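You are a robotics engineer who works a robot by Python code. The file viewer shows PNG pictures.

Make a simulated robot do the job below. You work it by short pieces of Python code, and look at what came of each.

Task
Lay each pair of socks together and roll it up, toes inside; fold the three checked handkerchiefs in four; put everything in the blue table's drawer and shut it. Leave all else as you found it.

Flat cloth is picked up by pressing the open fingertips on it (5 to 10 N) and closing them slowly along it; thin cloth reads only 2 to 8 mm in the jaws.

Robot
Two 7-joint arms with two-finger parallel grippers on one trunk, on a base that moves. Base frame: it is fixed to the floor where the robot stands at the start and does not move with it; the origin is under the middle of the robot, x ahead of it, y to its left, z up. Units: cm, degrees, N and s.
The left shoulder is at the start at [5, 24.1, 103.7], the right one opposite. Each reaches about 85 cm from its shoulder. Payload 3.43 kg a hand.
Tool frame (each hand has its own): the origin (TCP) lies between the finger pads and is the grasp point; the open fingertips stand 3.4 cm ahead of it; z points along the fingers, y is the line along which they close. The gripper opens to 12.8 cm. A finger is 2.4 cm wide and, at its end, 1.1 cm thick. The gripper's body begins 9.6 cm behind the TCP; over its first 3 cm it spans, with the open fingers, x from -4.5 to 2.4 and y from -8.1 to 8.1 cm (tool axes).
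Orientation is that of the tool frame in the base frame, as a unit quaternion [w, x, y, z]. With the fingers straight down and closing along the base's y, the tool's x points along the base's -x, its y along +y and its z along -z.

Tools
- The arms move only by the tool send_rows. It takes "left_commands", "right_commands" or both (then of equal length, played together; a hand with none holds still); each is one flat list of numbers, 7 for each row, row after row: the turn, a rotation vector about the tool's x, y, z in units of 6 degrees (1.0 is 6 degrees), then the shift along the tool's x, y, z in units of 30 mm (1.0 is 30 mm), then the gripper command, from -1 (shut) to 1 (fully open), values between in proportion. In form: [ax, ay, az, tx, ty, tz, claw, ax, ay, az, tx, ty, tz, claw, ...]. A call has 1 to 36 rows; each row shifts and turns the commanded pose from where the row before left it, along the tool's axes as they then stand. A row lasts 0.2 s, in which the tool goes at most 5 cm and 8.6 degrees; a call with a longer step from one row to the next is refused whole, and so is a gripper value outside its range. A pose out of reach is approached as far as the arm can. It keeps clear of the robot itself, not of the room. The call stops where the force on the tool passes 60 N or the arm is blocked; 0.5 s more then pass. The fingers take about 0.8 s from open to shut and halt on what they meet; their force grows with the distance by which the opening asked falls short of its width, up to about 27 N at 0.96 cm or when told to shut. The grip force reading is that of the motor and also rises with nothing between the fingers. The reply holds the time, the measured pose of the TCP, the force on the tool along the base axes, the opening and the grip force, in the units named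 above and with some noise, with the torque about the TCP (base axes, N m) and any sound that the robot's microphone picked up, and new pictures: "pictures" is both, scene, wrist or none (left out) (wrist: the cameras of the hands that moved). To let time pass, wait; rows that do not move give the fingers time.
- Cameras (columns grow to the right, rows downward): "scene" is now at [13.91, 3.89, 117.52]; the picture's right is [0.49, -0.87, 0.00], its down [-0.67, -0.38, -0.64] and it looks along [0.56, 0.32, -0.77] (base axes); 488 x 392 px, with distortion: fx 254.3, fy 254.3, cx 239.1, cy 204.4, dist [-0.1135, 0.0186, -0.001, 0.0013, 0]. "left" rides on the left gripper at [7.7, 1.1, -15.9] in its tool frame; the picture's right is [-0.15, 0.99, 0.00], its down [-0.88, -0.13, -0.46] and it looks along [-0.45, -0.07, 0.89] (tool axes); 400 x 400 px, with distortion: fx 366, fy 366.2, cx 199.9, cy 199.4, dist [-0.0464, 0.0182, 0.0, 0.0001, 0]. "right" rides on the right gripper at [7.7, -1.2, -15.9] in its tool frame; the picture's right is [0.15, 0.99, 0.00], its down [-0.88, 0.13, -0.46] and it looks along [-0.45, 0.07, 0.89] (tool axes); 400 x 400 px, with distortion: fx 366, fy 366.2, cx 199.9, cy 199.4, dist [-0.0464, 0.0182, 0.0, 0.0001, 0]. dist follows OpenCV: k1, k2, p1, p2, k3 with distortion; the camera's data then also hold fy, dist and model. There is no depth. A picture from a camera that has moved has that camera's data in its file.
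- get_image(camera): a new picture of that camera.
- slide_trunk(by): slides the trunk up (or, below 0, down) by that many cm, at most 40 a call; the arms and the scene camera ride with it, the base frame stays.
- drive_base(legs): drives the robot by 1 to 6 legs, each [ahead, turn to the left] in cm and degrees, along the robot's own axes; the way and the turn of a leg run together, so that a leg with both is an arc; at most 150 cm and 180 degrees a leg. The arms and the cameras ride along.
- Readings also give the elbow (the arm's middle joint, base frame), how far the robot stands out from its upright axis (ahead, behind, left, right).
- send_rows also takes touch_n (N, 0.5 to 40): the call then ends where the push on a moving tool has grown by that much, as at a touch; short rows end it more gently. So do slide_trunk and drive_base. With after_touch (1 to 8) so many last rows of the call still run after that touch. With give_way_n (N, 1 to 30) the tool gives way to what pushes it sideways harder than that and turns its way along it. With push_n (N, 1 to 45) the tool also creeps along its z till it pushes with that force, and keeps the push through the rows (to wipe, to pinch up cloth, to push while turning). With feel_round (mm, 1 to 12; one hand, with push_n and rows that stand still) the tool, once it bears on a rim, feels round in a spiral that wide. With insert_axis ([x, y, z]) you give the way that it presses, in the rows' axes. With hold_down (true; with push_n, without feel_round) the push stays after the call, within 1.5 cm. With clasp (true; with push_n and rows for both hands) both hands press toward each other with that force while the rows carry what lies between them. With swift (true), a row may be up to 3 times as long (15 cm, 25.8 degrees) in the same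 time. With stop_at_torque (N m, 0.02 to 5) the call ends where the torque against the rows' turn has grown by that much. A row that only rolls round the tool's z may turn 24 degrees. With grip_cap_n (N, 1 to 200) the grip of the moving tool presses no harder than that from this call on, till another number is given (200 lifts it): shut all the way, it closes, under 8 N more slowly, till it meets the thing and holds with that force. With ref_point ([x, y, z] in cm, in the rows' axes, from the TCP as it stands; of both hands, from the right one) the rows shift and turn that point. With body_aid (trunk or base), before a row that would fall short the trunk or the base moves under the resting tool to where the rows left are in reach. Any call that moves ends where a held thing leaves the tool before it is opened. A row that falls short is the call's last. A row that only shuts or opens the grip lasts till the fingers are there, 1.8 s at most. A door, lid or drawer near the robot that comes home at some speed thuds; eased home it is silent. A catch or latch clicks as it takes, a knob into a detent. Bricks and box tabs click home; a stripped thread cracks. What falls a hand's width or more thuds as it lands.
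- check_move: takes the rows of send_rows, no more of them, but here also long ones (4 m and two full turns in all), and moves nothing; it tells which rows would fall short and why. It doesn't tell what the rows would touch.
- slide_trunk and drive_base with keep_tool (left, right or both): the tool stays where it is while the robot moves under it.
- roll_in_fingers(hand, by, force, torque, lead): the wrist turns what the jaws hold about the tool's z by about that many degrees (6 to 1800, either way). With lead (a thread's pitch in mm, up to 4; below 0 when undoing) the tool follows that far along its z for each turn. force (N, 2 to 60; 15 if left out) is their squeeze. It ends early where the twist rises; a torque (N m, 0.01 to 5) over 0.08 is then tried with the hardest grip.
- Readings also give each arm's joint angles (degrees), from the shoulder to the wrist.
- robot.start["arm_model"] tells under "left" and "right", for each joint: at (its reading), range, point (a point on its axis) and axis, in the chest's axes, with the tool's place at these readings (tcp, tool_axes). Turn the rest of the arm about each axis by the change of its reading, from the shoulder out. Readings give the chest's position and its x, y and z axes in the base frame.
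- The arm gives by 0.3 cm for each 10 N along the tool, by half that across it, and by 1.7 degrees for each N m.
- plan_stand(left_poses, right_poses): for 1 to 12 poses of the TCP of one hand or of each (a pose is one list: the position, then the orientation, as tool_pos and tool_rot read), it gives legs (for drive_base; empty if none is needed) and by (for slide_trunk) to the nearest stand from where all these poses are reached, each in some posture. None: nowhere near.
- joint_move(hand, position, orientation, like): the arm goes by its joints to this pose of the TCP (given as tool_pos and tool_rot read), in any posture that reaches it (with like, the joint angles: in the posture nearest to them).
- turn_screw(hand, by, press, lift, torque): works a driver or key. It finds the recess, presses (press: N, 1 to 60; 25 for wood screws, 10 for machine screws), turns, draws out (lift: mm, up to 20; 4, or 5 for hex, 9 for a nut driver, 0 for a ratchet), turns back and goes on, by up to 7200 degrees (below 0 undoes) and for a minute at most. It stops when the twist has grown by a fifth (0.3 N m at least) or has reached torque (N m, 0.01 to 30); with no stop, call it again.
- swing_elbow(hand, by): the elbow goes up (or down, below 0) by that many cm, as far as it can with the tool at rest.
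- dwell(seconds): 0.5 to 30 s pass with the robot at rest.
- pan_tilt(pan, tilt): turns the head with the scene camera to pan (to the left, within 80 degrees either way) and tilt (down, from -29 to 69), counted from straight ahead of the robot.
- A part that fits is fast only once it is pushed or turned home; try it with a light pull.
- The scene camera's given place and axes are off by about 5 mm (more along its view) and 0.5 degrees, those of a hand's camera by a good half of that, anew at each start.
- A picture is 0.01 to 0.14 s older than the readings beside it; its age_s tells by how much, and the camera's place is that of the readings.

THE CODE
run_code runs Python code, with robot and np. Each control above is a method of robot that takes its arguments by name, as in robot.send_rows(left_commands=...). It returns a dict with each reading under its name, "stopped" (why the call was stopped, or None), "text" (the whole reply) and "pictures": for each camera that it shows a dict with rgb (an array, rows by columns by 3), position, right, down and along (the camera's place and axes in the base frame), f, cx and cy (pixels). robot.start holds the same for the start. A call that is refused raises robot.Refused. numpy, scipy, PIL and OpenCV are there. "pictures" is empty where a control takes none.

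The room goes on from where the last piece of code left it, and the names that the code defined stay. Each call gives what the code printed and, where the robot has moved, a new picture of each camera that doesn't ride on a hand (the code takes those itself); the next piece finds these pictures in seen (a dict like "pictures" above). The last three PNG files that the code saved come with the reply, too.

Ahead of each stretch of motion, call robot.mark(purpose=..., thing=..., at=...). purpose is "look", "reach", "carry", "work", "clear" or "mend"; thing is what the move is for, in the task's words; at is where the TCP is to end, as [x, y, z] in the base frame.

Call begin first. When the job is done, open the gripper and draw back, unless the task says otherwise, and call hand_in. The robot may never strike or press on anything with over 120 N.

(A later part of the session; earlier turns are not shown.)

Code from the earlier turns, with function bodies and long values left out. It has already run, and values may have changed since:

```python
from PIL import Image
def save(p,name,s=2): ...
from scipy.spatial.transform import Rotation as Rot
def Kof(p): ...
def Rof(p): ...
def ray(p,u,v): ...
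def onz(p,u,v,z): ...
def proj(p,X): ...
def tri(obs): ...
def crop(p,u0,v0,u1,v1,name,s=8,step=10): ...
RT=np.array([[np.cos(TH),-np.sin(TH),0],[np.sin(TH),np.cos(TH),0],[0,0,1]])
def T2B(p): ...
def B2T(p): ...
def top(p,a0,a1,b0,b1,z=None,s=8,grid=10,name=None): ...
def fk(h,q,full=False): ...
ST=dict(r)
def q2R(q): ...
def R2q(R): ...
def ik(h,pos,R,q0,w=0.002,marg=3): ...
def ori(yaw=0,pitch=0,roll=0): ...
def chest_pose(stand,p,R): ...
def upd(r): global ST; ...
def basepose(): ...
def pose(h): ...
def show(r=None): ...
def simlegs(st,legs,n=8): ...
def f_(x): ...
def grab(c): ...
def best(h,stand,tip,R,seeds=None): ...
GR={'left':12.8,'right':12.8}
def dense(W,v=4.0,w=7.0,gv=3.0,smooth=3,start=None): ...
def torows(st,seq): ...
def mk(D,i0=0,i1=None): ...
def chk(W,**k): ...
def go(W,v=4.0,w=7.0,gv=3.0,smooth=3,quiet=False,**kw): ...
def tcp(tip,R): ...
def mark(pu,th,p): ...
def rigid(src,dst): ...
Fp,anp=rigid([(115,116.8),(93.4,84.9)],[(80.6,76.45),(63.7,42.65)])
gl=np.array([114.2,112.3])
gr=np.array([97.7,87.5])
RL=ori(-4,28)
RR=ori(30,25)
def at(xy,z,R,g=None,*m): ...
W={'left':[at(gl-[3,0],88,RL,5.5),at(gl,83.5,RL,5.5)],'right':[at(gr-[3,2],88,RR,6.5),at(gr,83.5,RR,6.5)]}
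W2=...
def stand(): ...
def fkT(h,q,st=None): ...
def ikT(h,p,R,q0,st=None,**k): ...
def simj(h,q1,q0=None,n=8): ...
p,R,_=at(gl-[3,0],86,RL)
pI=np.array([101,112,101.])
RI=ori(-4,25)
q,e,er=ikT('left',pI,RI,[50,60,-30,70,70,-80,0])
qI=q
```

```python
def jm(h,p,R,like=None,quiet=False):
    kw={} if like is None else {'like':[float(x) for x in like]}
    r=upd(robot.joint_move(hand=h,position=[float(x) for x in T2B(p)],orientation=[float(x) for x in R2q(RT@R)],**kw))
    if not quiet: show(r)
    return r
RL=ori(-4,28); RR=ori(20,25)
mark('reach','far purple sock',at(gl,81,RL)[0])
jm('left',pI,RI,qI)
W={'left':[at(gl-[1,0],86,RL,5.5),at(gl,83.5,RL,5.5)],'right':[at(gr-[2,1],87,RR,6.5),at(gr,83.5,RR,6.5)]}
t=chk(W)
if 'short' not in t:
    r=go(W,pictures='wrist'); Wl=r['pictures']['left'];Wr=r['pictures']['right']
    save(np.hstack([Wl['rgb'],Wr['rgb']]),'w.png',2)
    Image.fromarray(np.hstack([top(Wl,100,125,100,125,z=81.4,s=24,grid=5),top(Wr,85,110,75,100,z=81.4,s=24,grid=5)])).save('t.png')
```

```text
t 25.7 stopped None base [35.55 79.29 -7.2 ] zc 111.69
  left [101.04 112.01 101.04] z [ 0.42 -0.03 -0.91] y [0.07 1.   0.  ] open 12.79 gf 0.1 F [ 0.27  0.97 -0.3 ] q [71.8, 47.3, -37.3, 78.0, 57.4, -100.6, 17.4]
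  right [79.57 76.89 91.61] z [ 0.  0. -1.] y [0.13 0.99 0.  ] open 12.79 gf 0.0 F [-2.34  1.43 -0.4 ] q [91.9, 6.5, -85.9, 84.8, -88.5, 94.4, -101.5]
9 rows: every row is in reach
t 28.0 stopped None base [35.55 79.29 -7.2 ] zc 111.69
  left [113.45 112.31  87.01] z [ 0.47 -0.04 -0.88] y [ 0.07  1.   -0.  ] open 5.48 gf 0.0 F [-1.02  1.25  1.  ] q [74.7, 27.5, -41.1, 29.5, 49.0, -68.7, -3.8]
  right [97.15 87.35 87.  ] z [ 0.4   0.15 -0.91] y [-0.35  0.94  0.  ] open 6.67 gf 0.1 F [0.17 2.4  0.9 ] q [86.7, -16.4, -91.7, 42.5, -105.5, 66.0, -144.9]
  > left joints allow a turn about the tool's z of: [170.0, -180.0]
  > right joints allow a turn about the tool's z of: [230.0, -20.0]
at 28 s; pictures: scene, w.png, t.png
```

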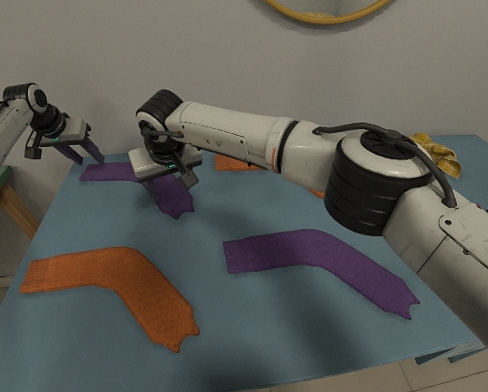

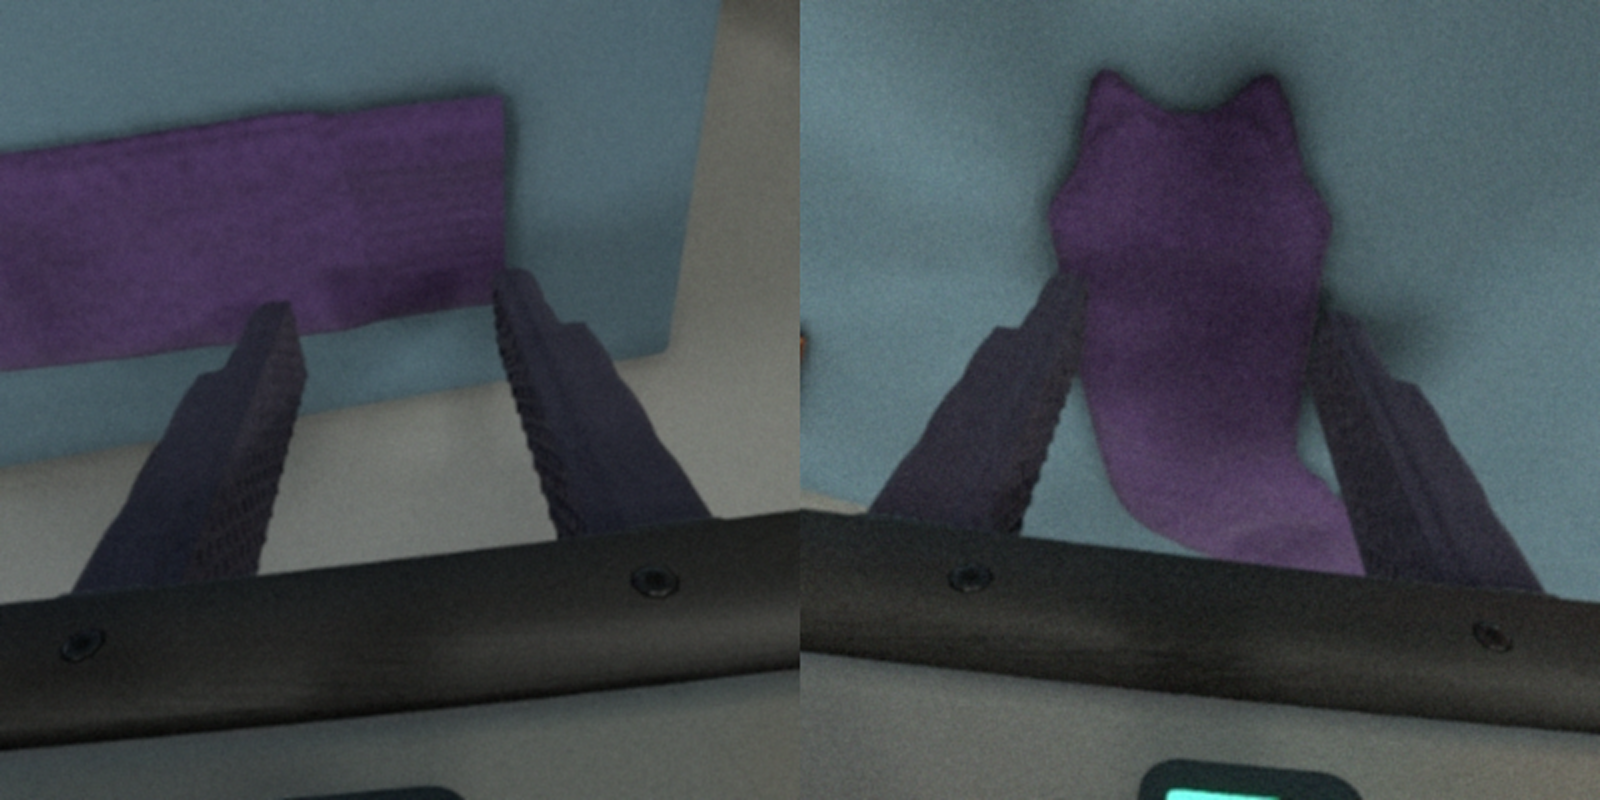

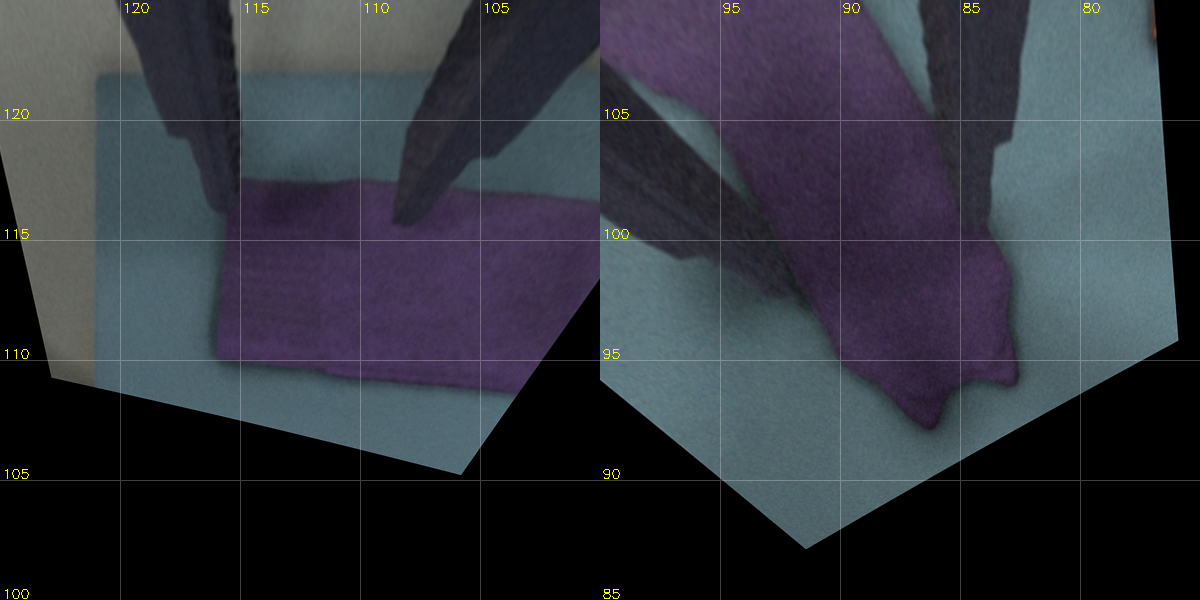

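```python
def tipz(h):
    p,R=pose(h); return (p+R[:,2]*3.4)[2]-abs(R[2,0])*1.0
def pinch(hs,n=7,rows=8,push=7,shift=None,**kw):
    """close slowly while pressing; shift: {hand: total tool-frame shift in cm}"""
    cmd={}
    for h in hs:
        g0=GR[h]/6.4-1; s=np.array((shift or {}).get(h,[0,0,0]))/3/rows; c=[]
        for i in range(2): c+=[0,0,0,0,0,0,g0]
        for i in range(rows): c+=[0,0,0,*s,g0+(-1-g0)*(i+1)/rows]
        for i in range(2): c+=[0,0,0,0,0,0,-1]
        cmd[h+'_commands']=[float(x) for x in c]; GR[h]=0
    r=upd(robot.send_rows(**cmd,push_n=push,**kw)); show(r); return r
gl=np.array([113.5,111.3]); gr=np.array([97.3,87.1])
Fp,anp=rigid([(113.75,115.7),(93,84.45)],[(80.1,76.3),(63.4,42.65)])
r=go({'left':[at(gl,82.3,RL),at(gl,79.8,RL,None,6)]},smooth=1,touch_n=6); print('tip z',tipz('left'))
r=pinch(['left'],pictures='wrist'); print('tip z',tipz('left'))
save(r['pictures']['left'],'w.png',2)
```

```text
t 30.8 stopped stopped in row 7 (left hand): the force on the tool changed by as much as was asked; the commanded pose now lies on the row's line, as far along as the tool got base [35.55 79.29 -7.3 ] zc 111.68
  left [112.84 111.32  83.78] z [ 0.47 -0.04 -0.88] y [ 0.07  1.   -0.  ] open 5.48 gf 0.1 F [0.87 1.7  2.4 ] q [69.6, 28.2, -40.9, 34.4, 48.2, -66.7, -0.8]
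  right [97.16 87.3  86.99] z [ 0.4   0.15 -0.91] y [-0.34  0.94  0.  ] open 6.67 gf 0.1 F [1.06 2.48 0.3 ] q [86.7, -16.3, -91.7, 42.6, -105.5, 66.0, -144.9]
  > left joints allow a turn about the tool's z of: [170.0, -180.0]
  > stopped in row 7 (left hand): the force on the tool changed by as much as was asked; the commanded pose now lies on the row's line, as far along as the tool got
tip z 80.31104425657382
t 45.0 stopped None base [35.55 79.29 -7.2 ] zc 111.69
  left [113.06 111.32  83.74] z [ 0.48 -0.03 -0.88] y [ 0.07  1.   -0.  ] open 0.38 gf 27.5 F [-0.68  1.87  7.1 ] q [69.8, 27.7, -40.7, 33.2, 47.9, -65.8, -0.9]
  right [97.13 87.28 87.06] z [ 0.4   0.15 -0.91] y [-0.34  0.94  0.  ] open 6.67 gf 0.1 F [0.66 2.   0.3 ] q [86.7, -16.3, -91.7, 42.6, -105.5, 66.0, -144.9]
  > left joints allow a turn about the tool's z of: [170.0, -180.0]
tip z 80.27568922621673
at 45 s; pictures: scene, w.png
```

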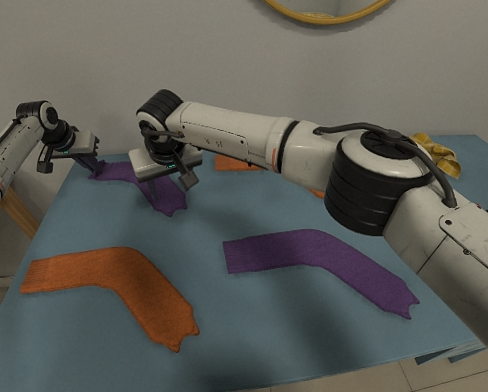

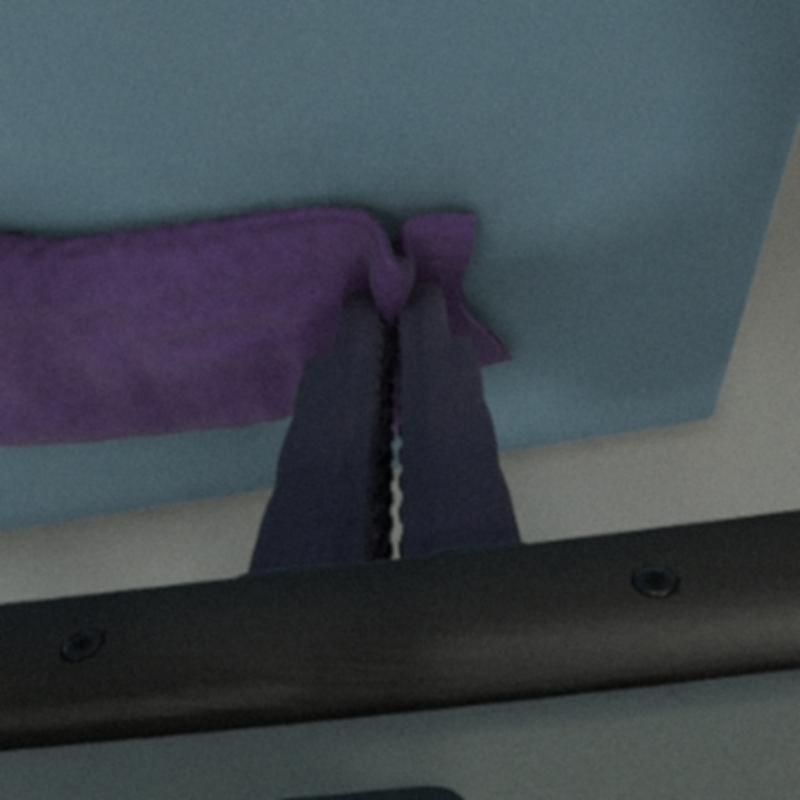

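```python
ZT=80.5
Wr=grab('right'); Wl=r['pictures']['left']
Image.fromarray(np.hstack([top(Wl,100,125,100,125,z=81,s=24,grid=5),top(Wr,85,110,77,102,z=81,s=24,grid=5)])).save('t.png')
```

```text
at 45 s; pictures: t.png
```

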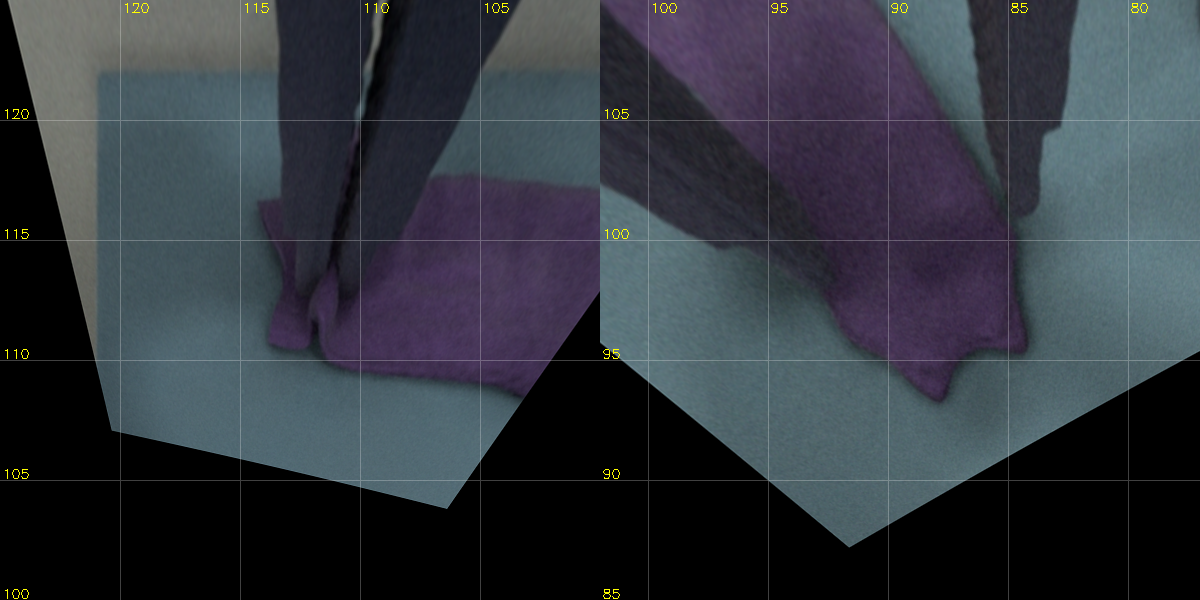

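```python
def pinch(hs,rows=7,push=7,shift=None,pre=2,**kw):
    cmd={}
    for h in hs:
        g0=GR[h]/6.4-1; s=np.array((shift or {}).get(h,[0.07,0,0]),float)/3/rows; c=[]
        for i in range(pre): c+=[0,0,0,0,0,0,g0]
        for i in range(rows): c+=[0,0,0,*s,g0+(-1-g0)*(i+1)/rows]
        c+=[0,0,0,0,0,0,-1]
        cmd[h+'_commands']=[float(x) for x in c]; GR[h]=0
    r=upd(robot.send_rows(**cmd,push_n=push,**kw)); show(r); return r
gr2=gr+[1.2,1.6]
mark('reach','far purple sock',at(gr2,80.5,RR)[0])
t=chk({'right':[at(gr2,81.8,RR,5.2),at(gr2,79.6,RR,None,5)]},smooth=1)
if 'short' not in t:
    r=go({'right':[at(gr2,81.8,RR,5.2,2),at(gr2,79.6,RR,None,5)]},smooth=1,touch_n=6); print('tip z',tipz('right'))
    r=pinch(['right'],rows=5,pictures='wrist'); print('tip z',tipz('right'))
    save(r['pictures']['right'],'w.png',2)
```

```text
6 rows: right hand would fall short: row 1, 5, 6 (row 1: the arm would meet the robot's body; short by 1.8 cm and 0.0 degrees; no clear posture reaches the last pose from here; it does with the base 10.0 cm ahead and 0.0 to the left; it does with the tool turned by [14.0, -2.0, 4.0] degrees about the base axes; with body_aid the robot looks for a place from which the rows are in reach)
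at 45 s; pictures: scene
```

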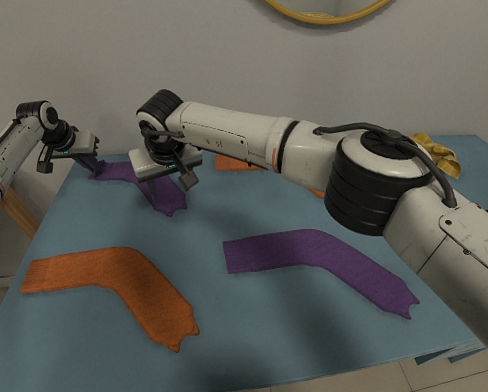

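```python
for yw,pt in [(28,30),(32,33),(35,38)]:
    RR=ori(yw,pt)
    t=chk({'right':[at(gr2,82,RR,5.2,2),at(gr2,79.6,RR,None,5)]},smooth=1)
    if 'short' not in t: break
print(yw,pt)
if 'short' not in t:
    r=go({'right':[at(gr2,82,RR,5.2,2),at(gr2,79.6,RR,None,5)]},smooth=1,touch_n=6); print('tip z',tipz('right'))
    if tipz('right')<81.2:
        r=pinch(['right'],rows=5,pictures='wrist'); print('tip z',tipz('right'))
        save(r['pictures']['right'],'w.png',2)
```

```text
7 rows: every row is in reach
28 30
t 47.4 stopped stopped in row 7 (right hand): the force on the tool changed by as much as was asked; the commanded pose now lies on the row's line, as far along as the tool got base [35.55 79.29 -7.2 ] zc 111.68
  left [113.12 111.29  83.77] z [ 0.48 -0.03 -0.88] y [ 0.07  1.   -0.  ] open 0.38 gf 27.1 F [-1.29  2.21  1.7 ] q [69.8, 27.7, -40.6, 33.3, 47.9, -65.8, -0.9]
  right [97.81 88.3  83.75] z [ 0.44  0.24 -0.87] y [-0.47  0.88  0.  ] open 5.19 gf 0.1 F [0.23 0.88 2.1 ] q [82.4, -14.0, -93.6, 45.2, -108.2, 56.7, -150.6]
  > right joints allow a turn about the tool's z of: [260.0, -20.0]
  > stopped in row 7 (right hand): the force on the tool changed by as much as was asked; the commanded pose now lies on the row's line, as far along as the tool got
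tip z 80.3049343044987
t 60.0 stopped None base [35.55 79.29 -7.2 ] zc 111.69
  left [113.08 111.29  83.78] z [ 0.48 -0.03 -0.88] y [ 0.07  1.   -0.  ] open 0.38 gf 27.3 F [-0.76  2.22  1.3 ] q [69.8, 27.7, -40.7, 33.3, 47.8, -65.8, -0.9]
  right [97.96 88.46 83.72] z [ 0.44  0.24 -0.86] y [-0.47  0.88  0.  ] open 0.43 gf 6.9 F [-0.37  1.54  8.3 ] q [82.3, -14.4, -93.6, 44.5, -108.0, 56.1, -151.1]
  > right joints allow a turn about the tool's z of: [260.0, -20.0]
tip z 80.28225460088947
at 60 s; pictures: scene, w.png
```

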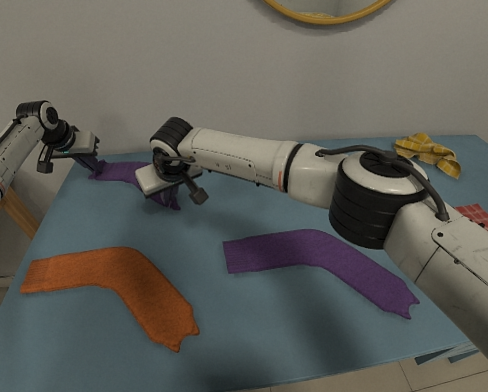

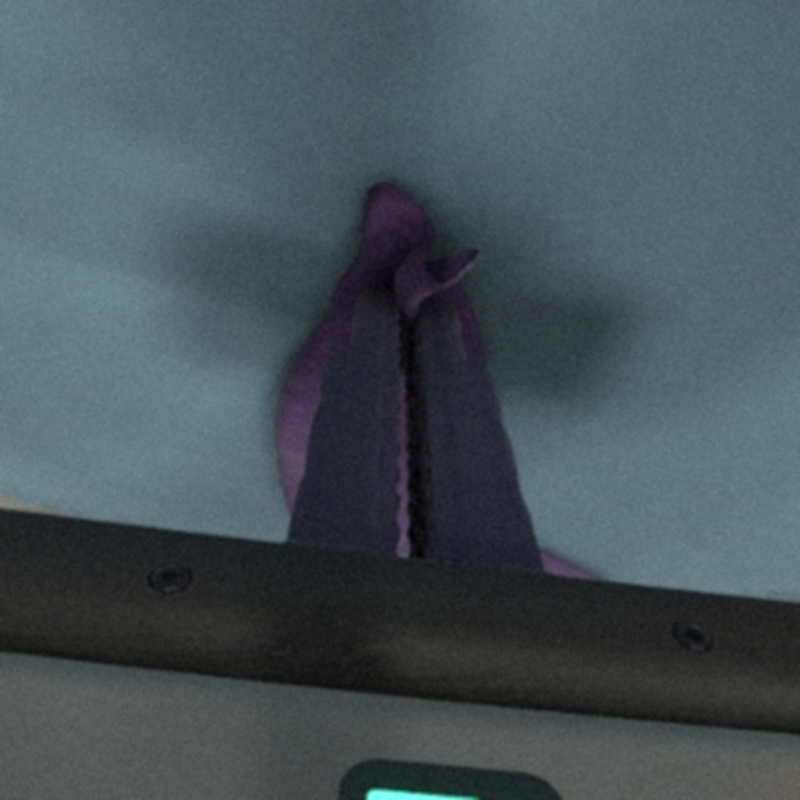

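```python
tl=Fp(gl)+[0,-2.5]; tr=Fp(gr)+[0.1,0.3]; print(tl,tr,np.linalg.norm(tl-tr),anp)
n=np.array([0.88,-0.47])
RL2=ori(3,22); RR2=ori(22,20)
W={'left':[at(gl+[-1,-1],87,RL),at(gl+[-7,-8],94,RL),at(tl+n*8,92,RL2)],
   'right':[at(gr2+[-1,-1],87,RR),at(gr2+[-7,-8],94,RR),at(tr+n*8,92,RR2)]}
Wf={'left':W['left']+[at(tl,81.5,RL2)],'right':W['right']+[at(tr,81.5,RR2)]}
t=chk(Wf,v=3)
if 'short' not in t:
    mark('carry','purple sock',at(tl,81.5,RL2)[0])
    r=go(W,v=3,pictures='both'); save(r['pictures']['scene'],'s.png',3)
    save(np.hstack([r['pictures']['left']['rgb'],r['pictures']['right']['rgb']]),'w.png',2)
```

```text
[80.39 69.38] [67.45 46.14] 26.599113130537965 7.189631948348904
27 rows: every row is in reach
t 65.8 stopped None base [35.55 79.29 -7.2 ] zc 111.7
  left [87.18 65.65 95.42] z [ 0.37  0.02 -0.93] y [-0.05  1.    0.  ] open 0.38 gf 27.2 F [ 0.41  1.34 -1.2 ] q [83.6, -5.9, -70.5, 73.2, 55.2, -104.5, 80.0]
  right [74.17 42.44 95.6 ] z [ 0.31  0.12 -0.94] y [-0.37  0.93 -0.  ] open 0.43 gf 6.3 F [-0.37  2.39  1.3 ] q [96.3, 78.5, -84.6, 121.1, -87.8, 80.4, -165.8]
  > left joints allow a turn about the tool's z of: [260.0, -100.0]
  > right joints allow a turn about the tool's z of: [330.0, 0.0]
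at 66 s; pictures: scene, s.png, w.png
```

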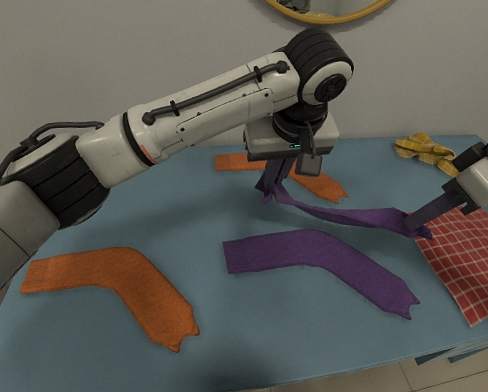

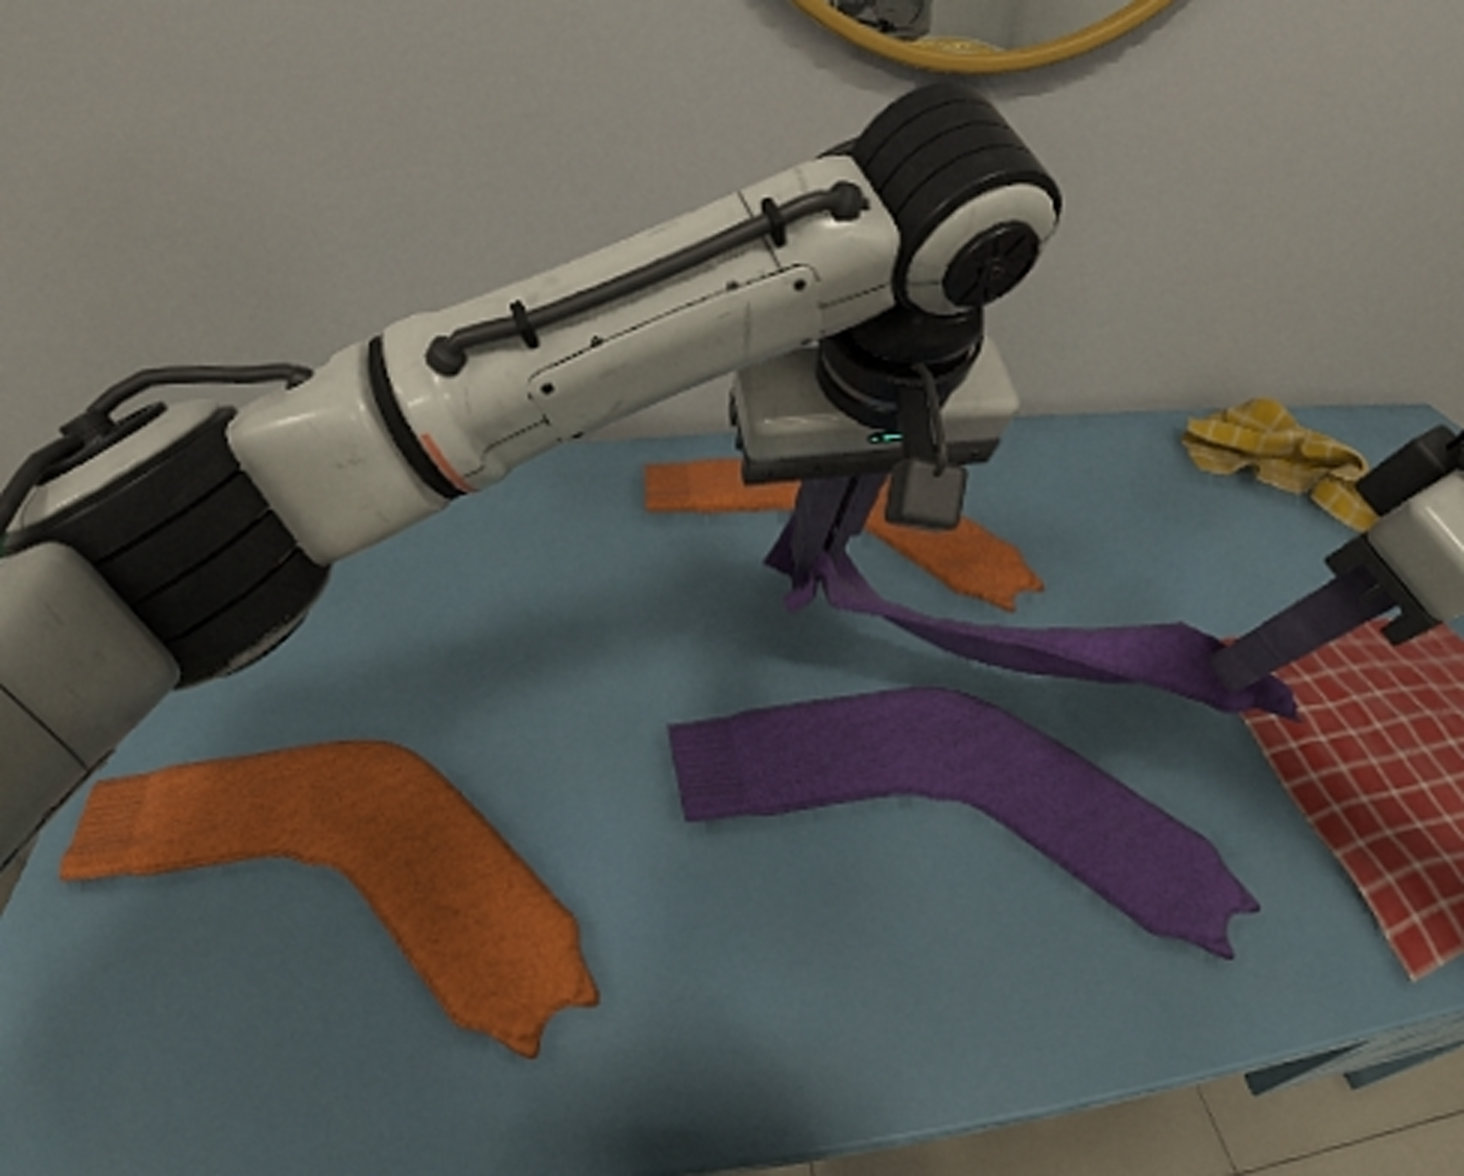

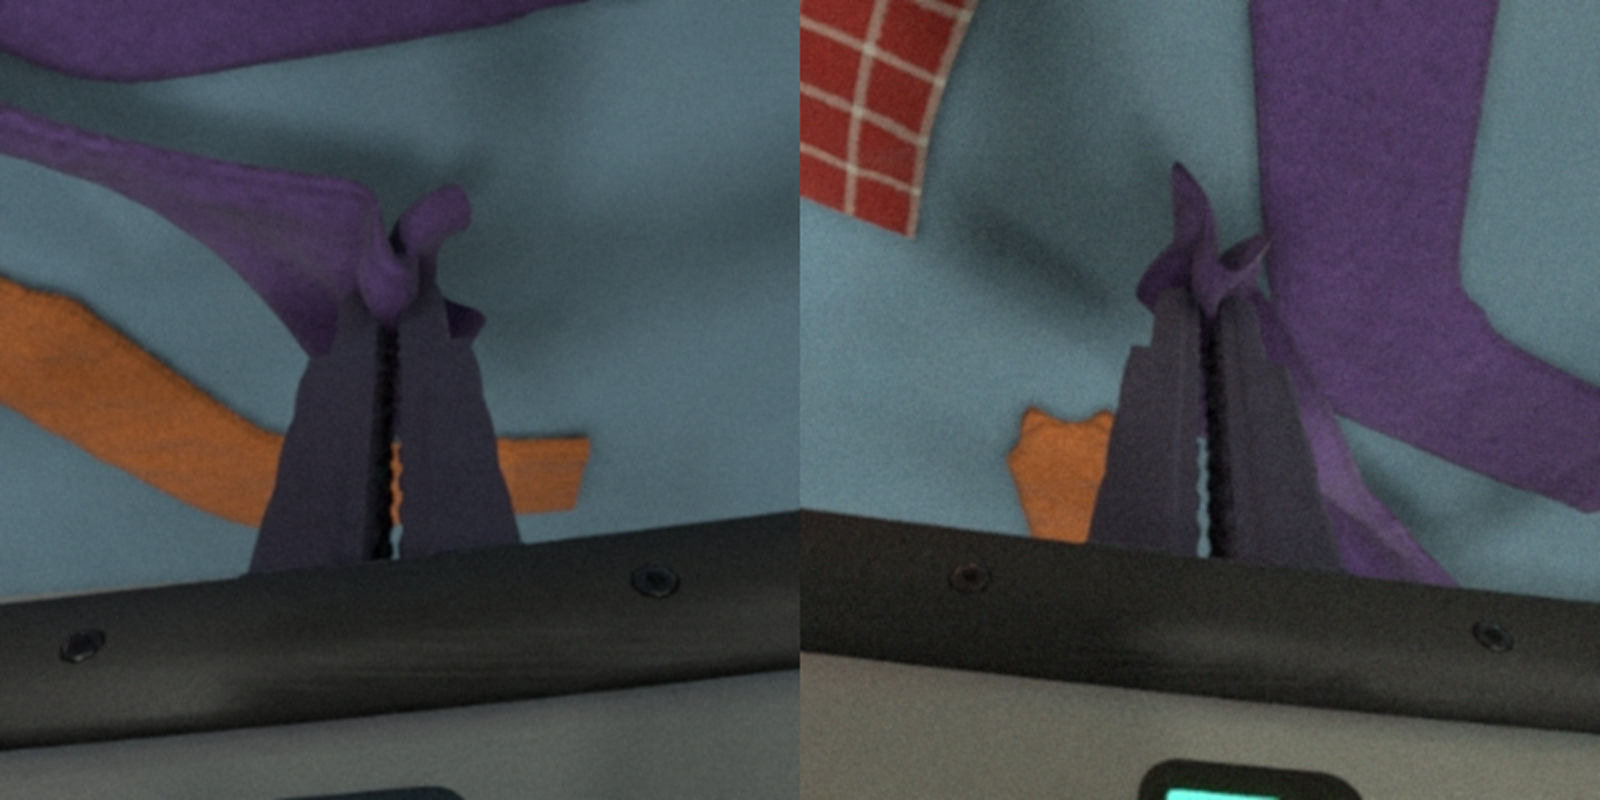

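```python
W={'left':[at(tl+n*3.5,87.5,RL2),at(tl+n*0.8,84,RL2),at(tl,81.4,RL2)],
   'right':[at(tr+n*3.5,87.5,RR2),at(tr+n*0.8,84,RR2),at(tr,81.4,RR2)]}
r=go(W,v=1.6,pictures='both'); S=r['pictures']['scene']; save(S,'s.png',3)
save(np.hstack([r['pictures']['left']['rgb'],r['pictures']['right']['rgb']]),'w.png',2)
top(S,55,95,30,85,z=81.3,s=20,grid=5,name='t.png');
```

```text
t 68.5 stopped None base [35.55 79.29 -7.2 ] zc 111.76
  left [80.11 69.37 84.93] z [ 0.37  0.02 -0.93] y [-0.05  1.    0.  ] open 0.38 gf 27.4 F [-0.18  0.93  0.5 ] q [75.7, 3.8, -84.6, 95.9, 54.3, -99.5, 97.9]
  right [67.22 46.08 84.9 ] z [ 0.32  0.13 -0.94] y [-0.37  0.93  0.  ] open 0.43 gf 6.8 F [-0.93  0.36  0.2 ] q [82.8, 86.9, -94.2, 138.4, -107.4, 64.4, -154.5]
  > left joints allow a turn about the tool's z of: [280.0, -90.0]
  > right joints allow a turn about the tool's z of: [320.0, -10.0]
at 69 s; pictures: scene, s.png, w.png, t.png
```

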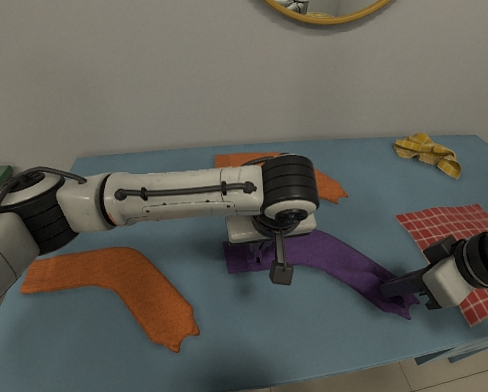

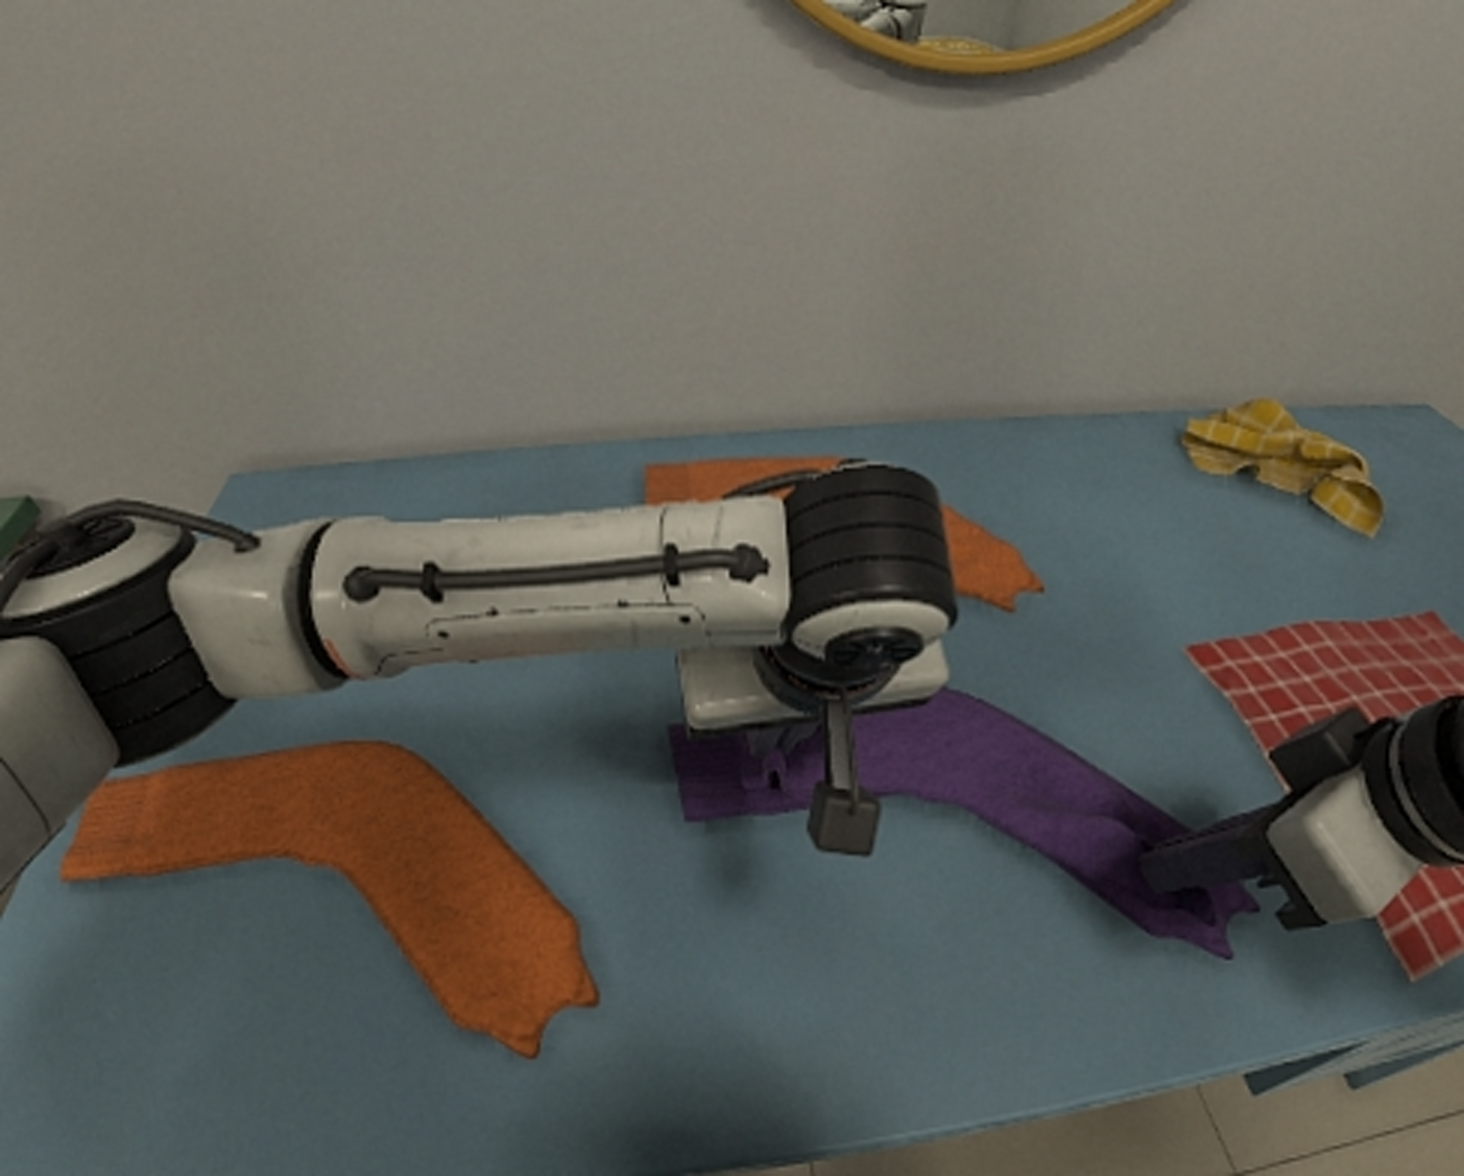

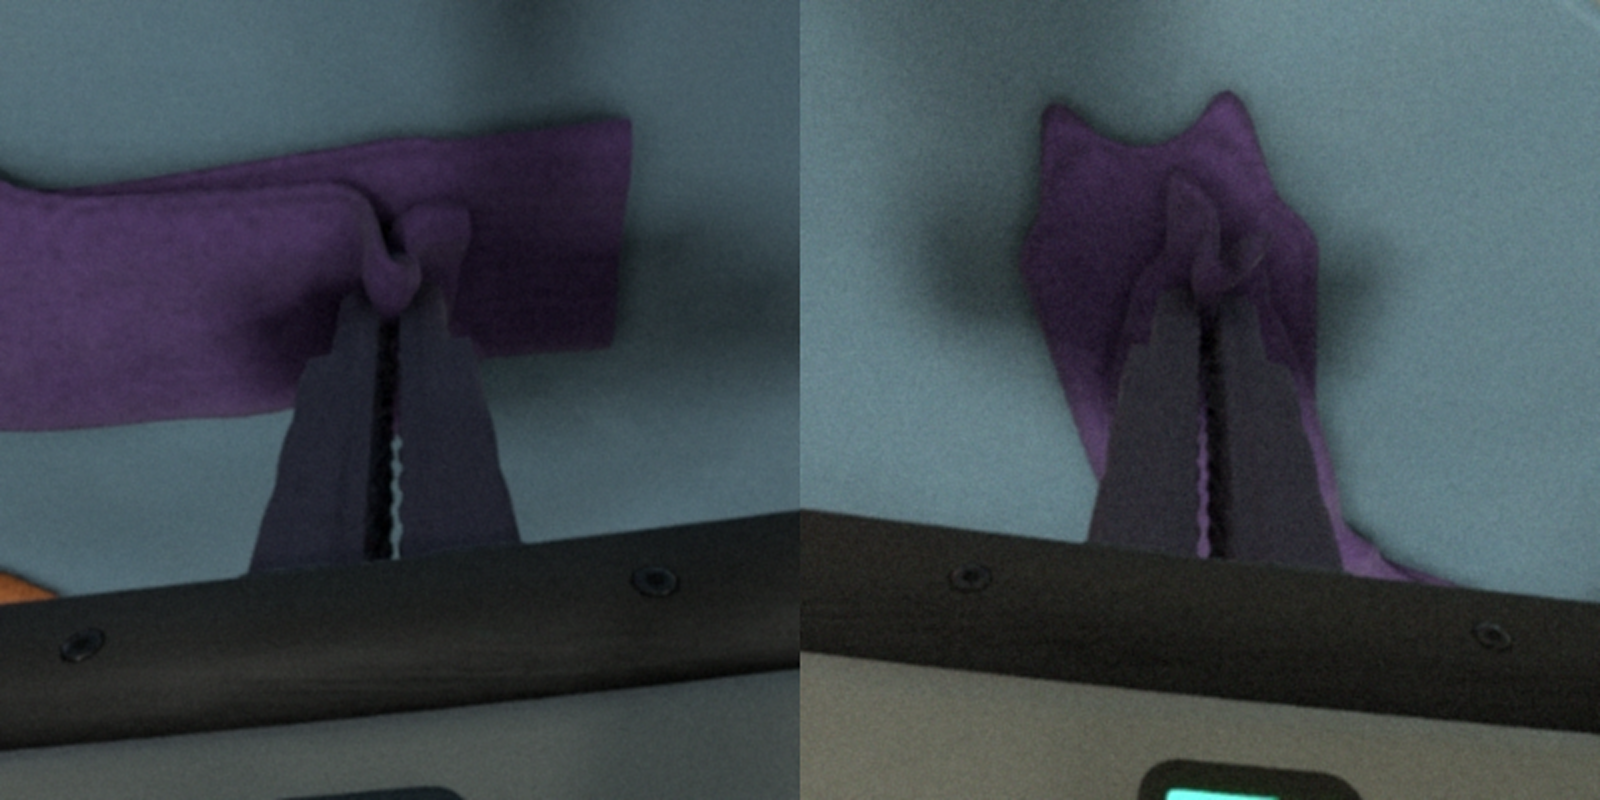

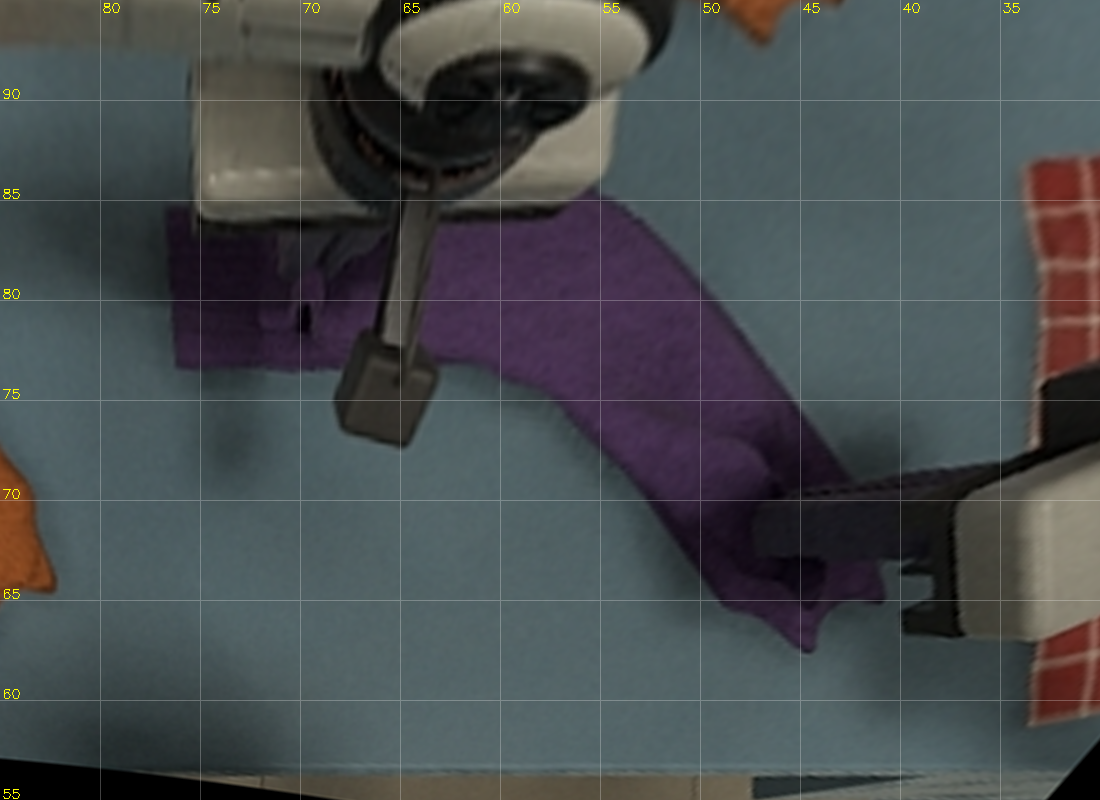

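```python
mark('clear','purple socks',at(tl+[6,3],90,RL2)[0])
W={'left':[at(tl+[-0.6,0],81.0,RL2,0),at(tl+[-0.6,2.6],81.0,RL2,5.5,5),at(tl+[-0.6,2.8],84,RL2,5.5),at(tl+[6,3],90,RL2,5.5)],
   'right':[at(tr+[-0.7,-0.5],81.0,RR2,0),at(tr+[-0.7,-0.5],81.0,RR2,5.5,5),at(tr+[-0.7,-0.5],84,RR2,5.5),at(tr+[8,-3],90,ori(5,15),5.5)]}
r=go(W,v=2.5,smooth=2,pictures='both'); S=r['pictures']['scene']; save(S,'s.png',3)
save(np.hstack([r['pictures']['left']['rgb'],r['pictures']['right']['rgb']]),'w.png',2)
top(S,55,95,30,85,z=81.3,s=20,grid=5,name='t.png');
```

```text
t 72.9 stopped None base [35.54 79.28 -7.3 ] zc 111.75
  left [85.96 72.38 93.52] z [ 0.38  0.02 -0.93] y [-0.05  1.   -0.  ] open 5.51 gf 0.1 F [-0.42  0.59  0.3 ] q [84.5, 8.6, -77.0, 91.4, 62.0, -101.9, 87.1]
  right [75.49 43.22 93.61] z [ 0.26  0.02 -0.97] y [-0.09  1.   -0.  ] open 5.54 gf 0.1 F [-1.06  2.55 -1.1 ] q [95.3, 71.3, -86.9, 119.1, -93.3, 84.0, -144.0]
  > left joints allow a turn about the tool's z of: [260.0, -90.0]
  > right joints allow a turn about the tool's z of: [310.0, -20.0]
at 73 s; pictures: scene, s.png, w.png, t.png
```

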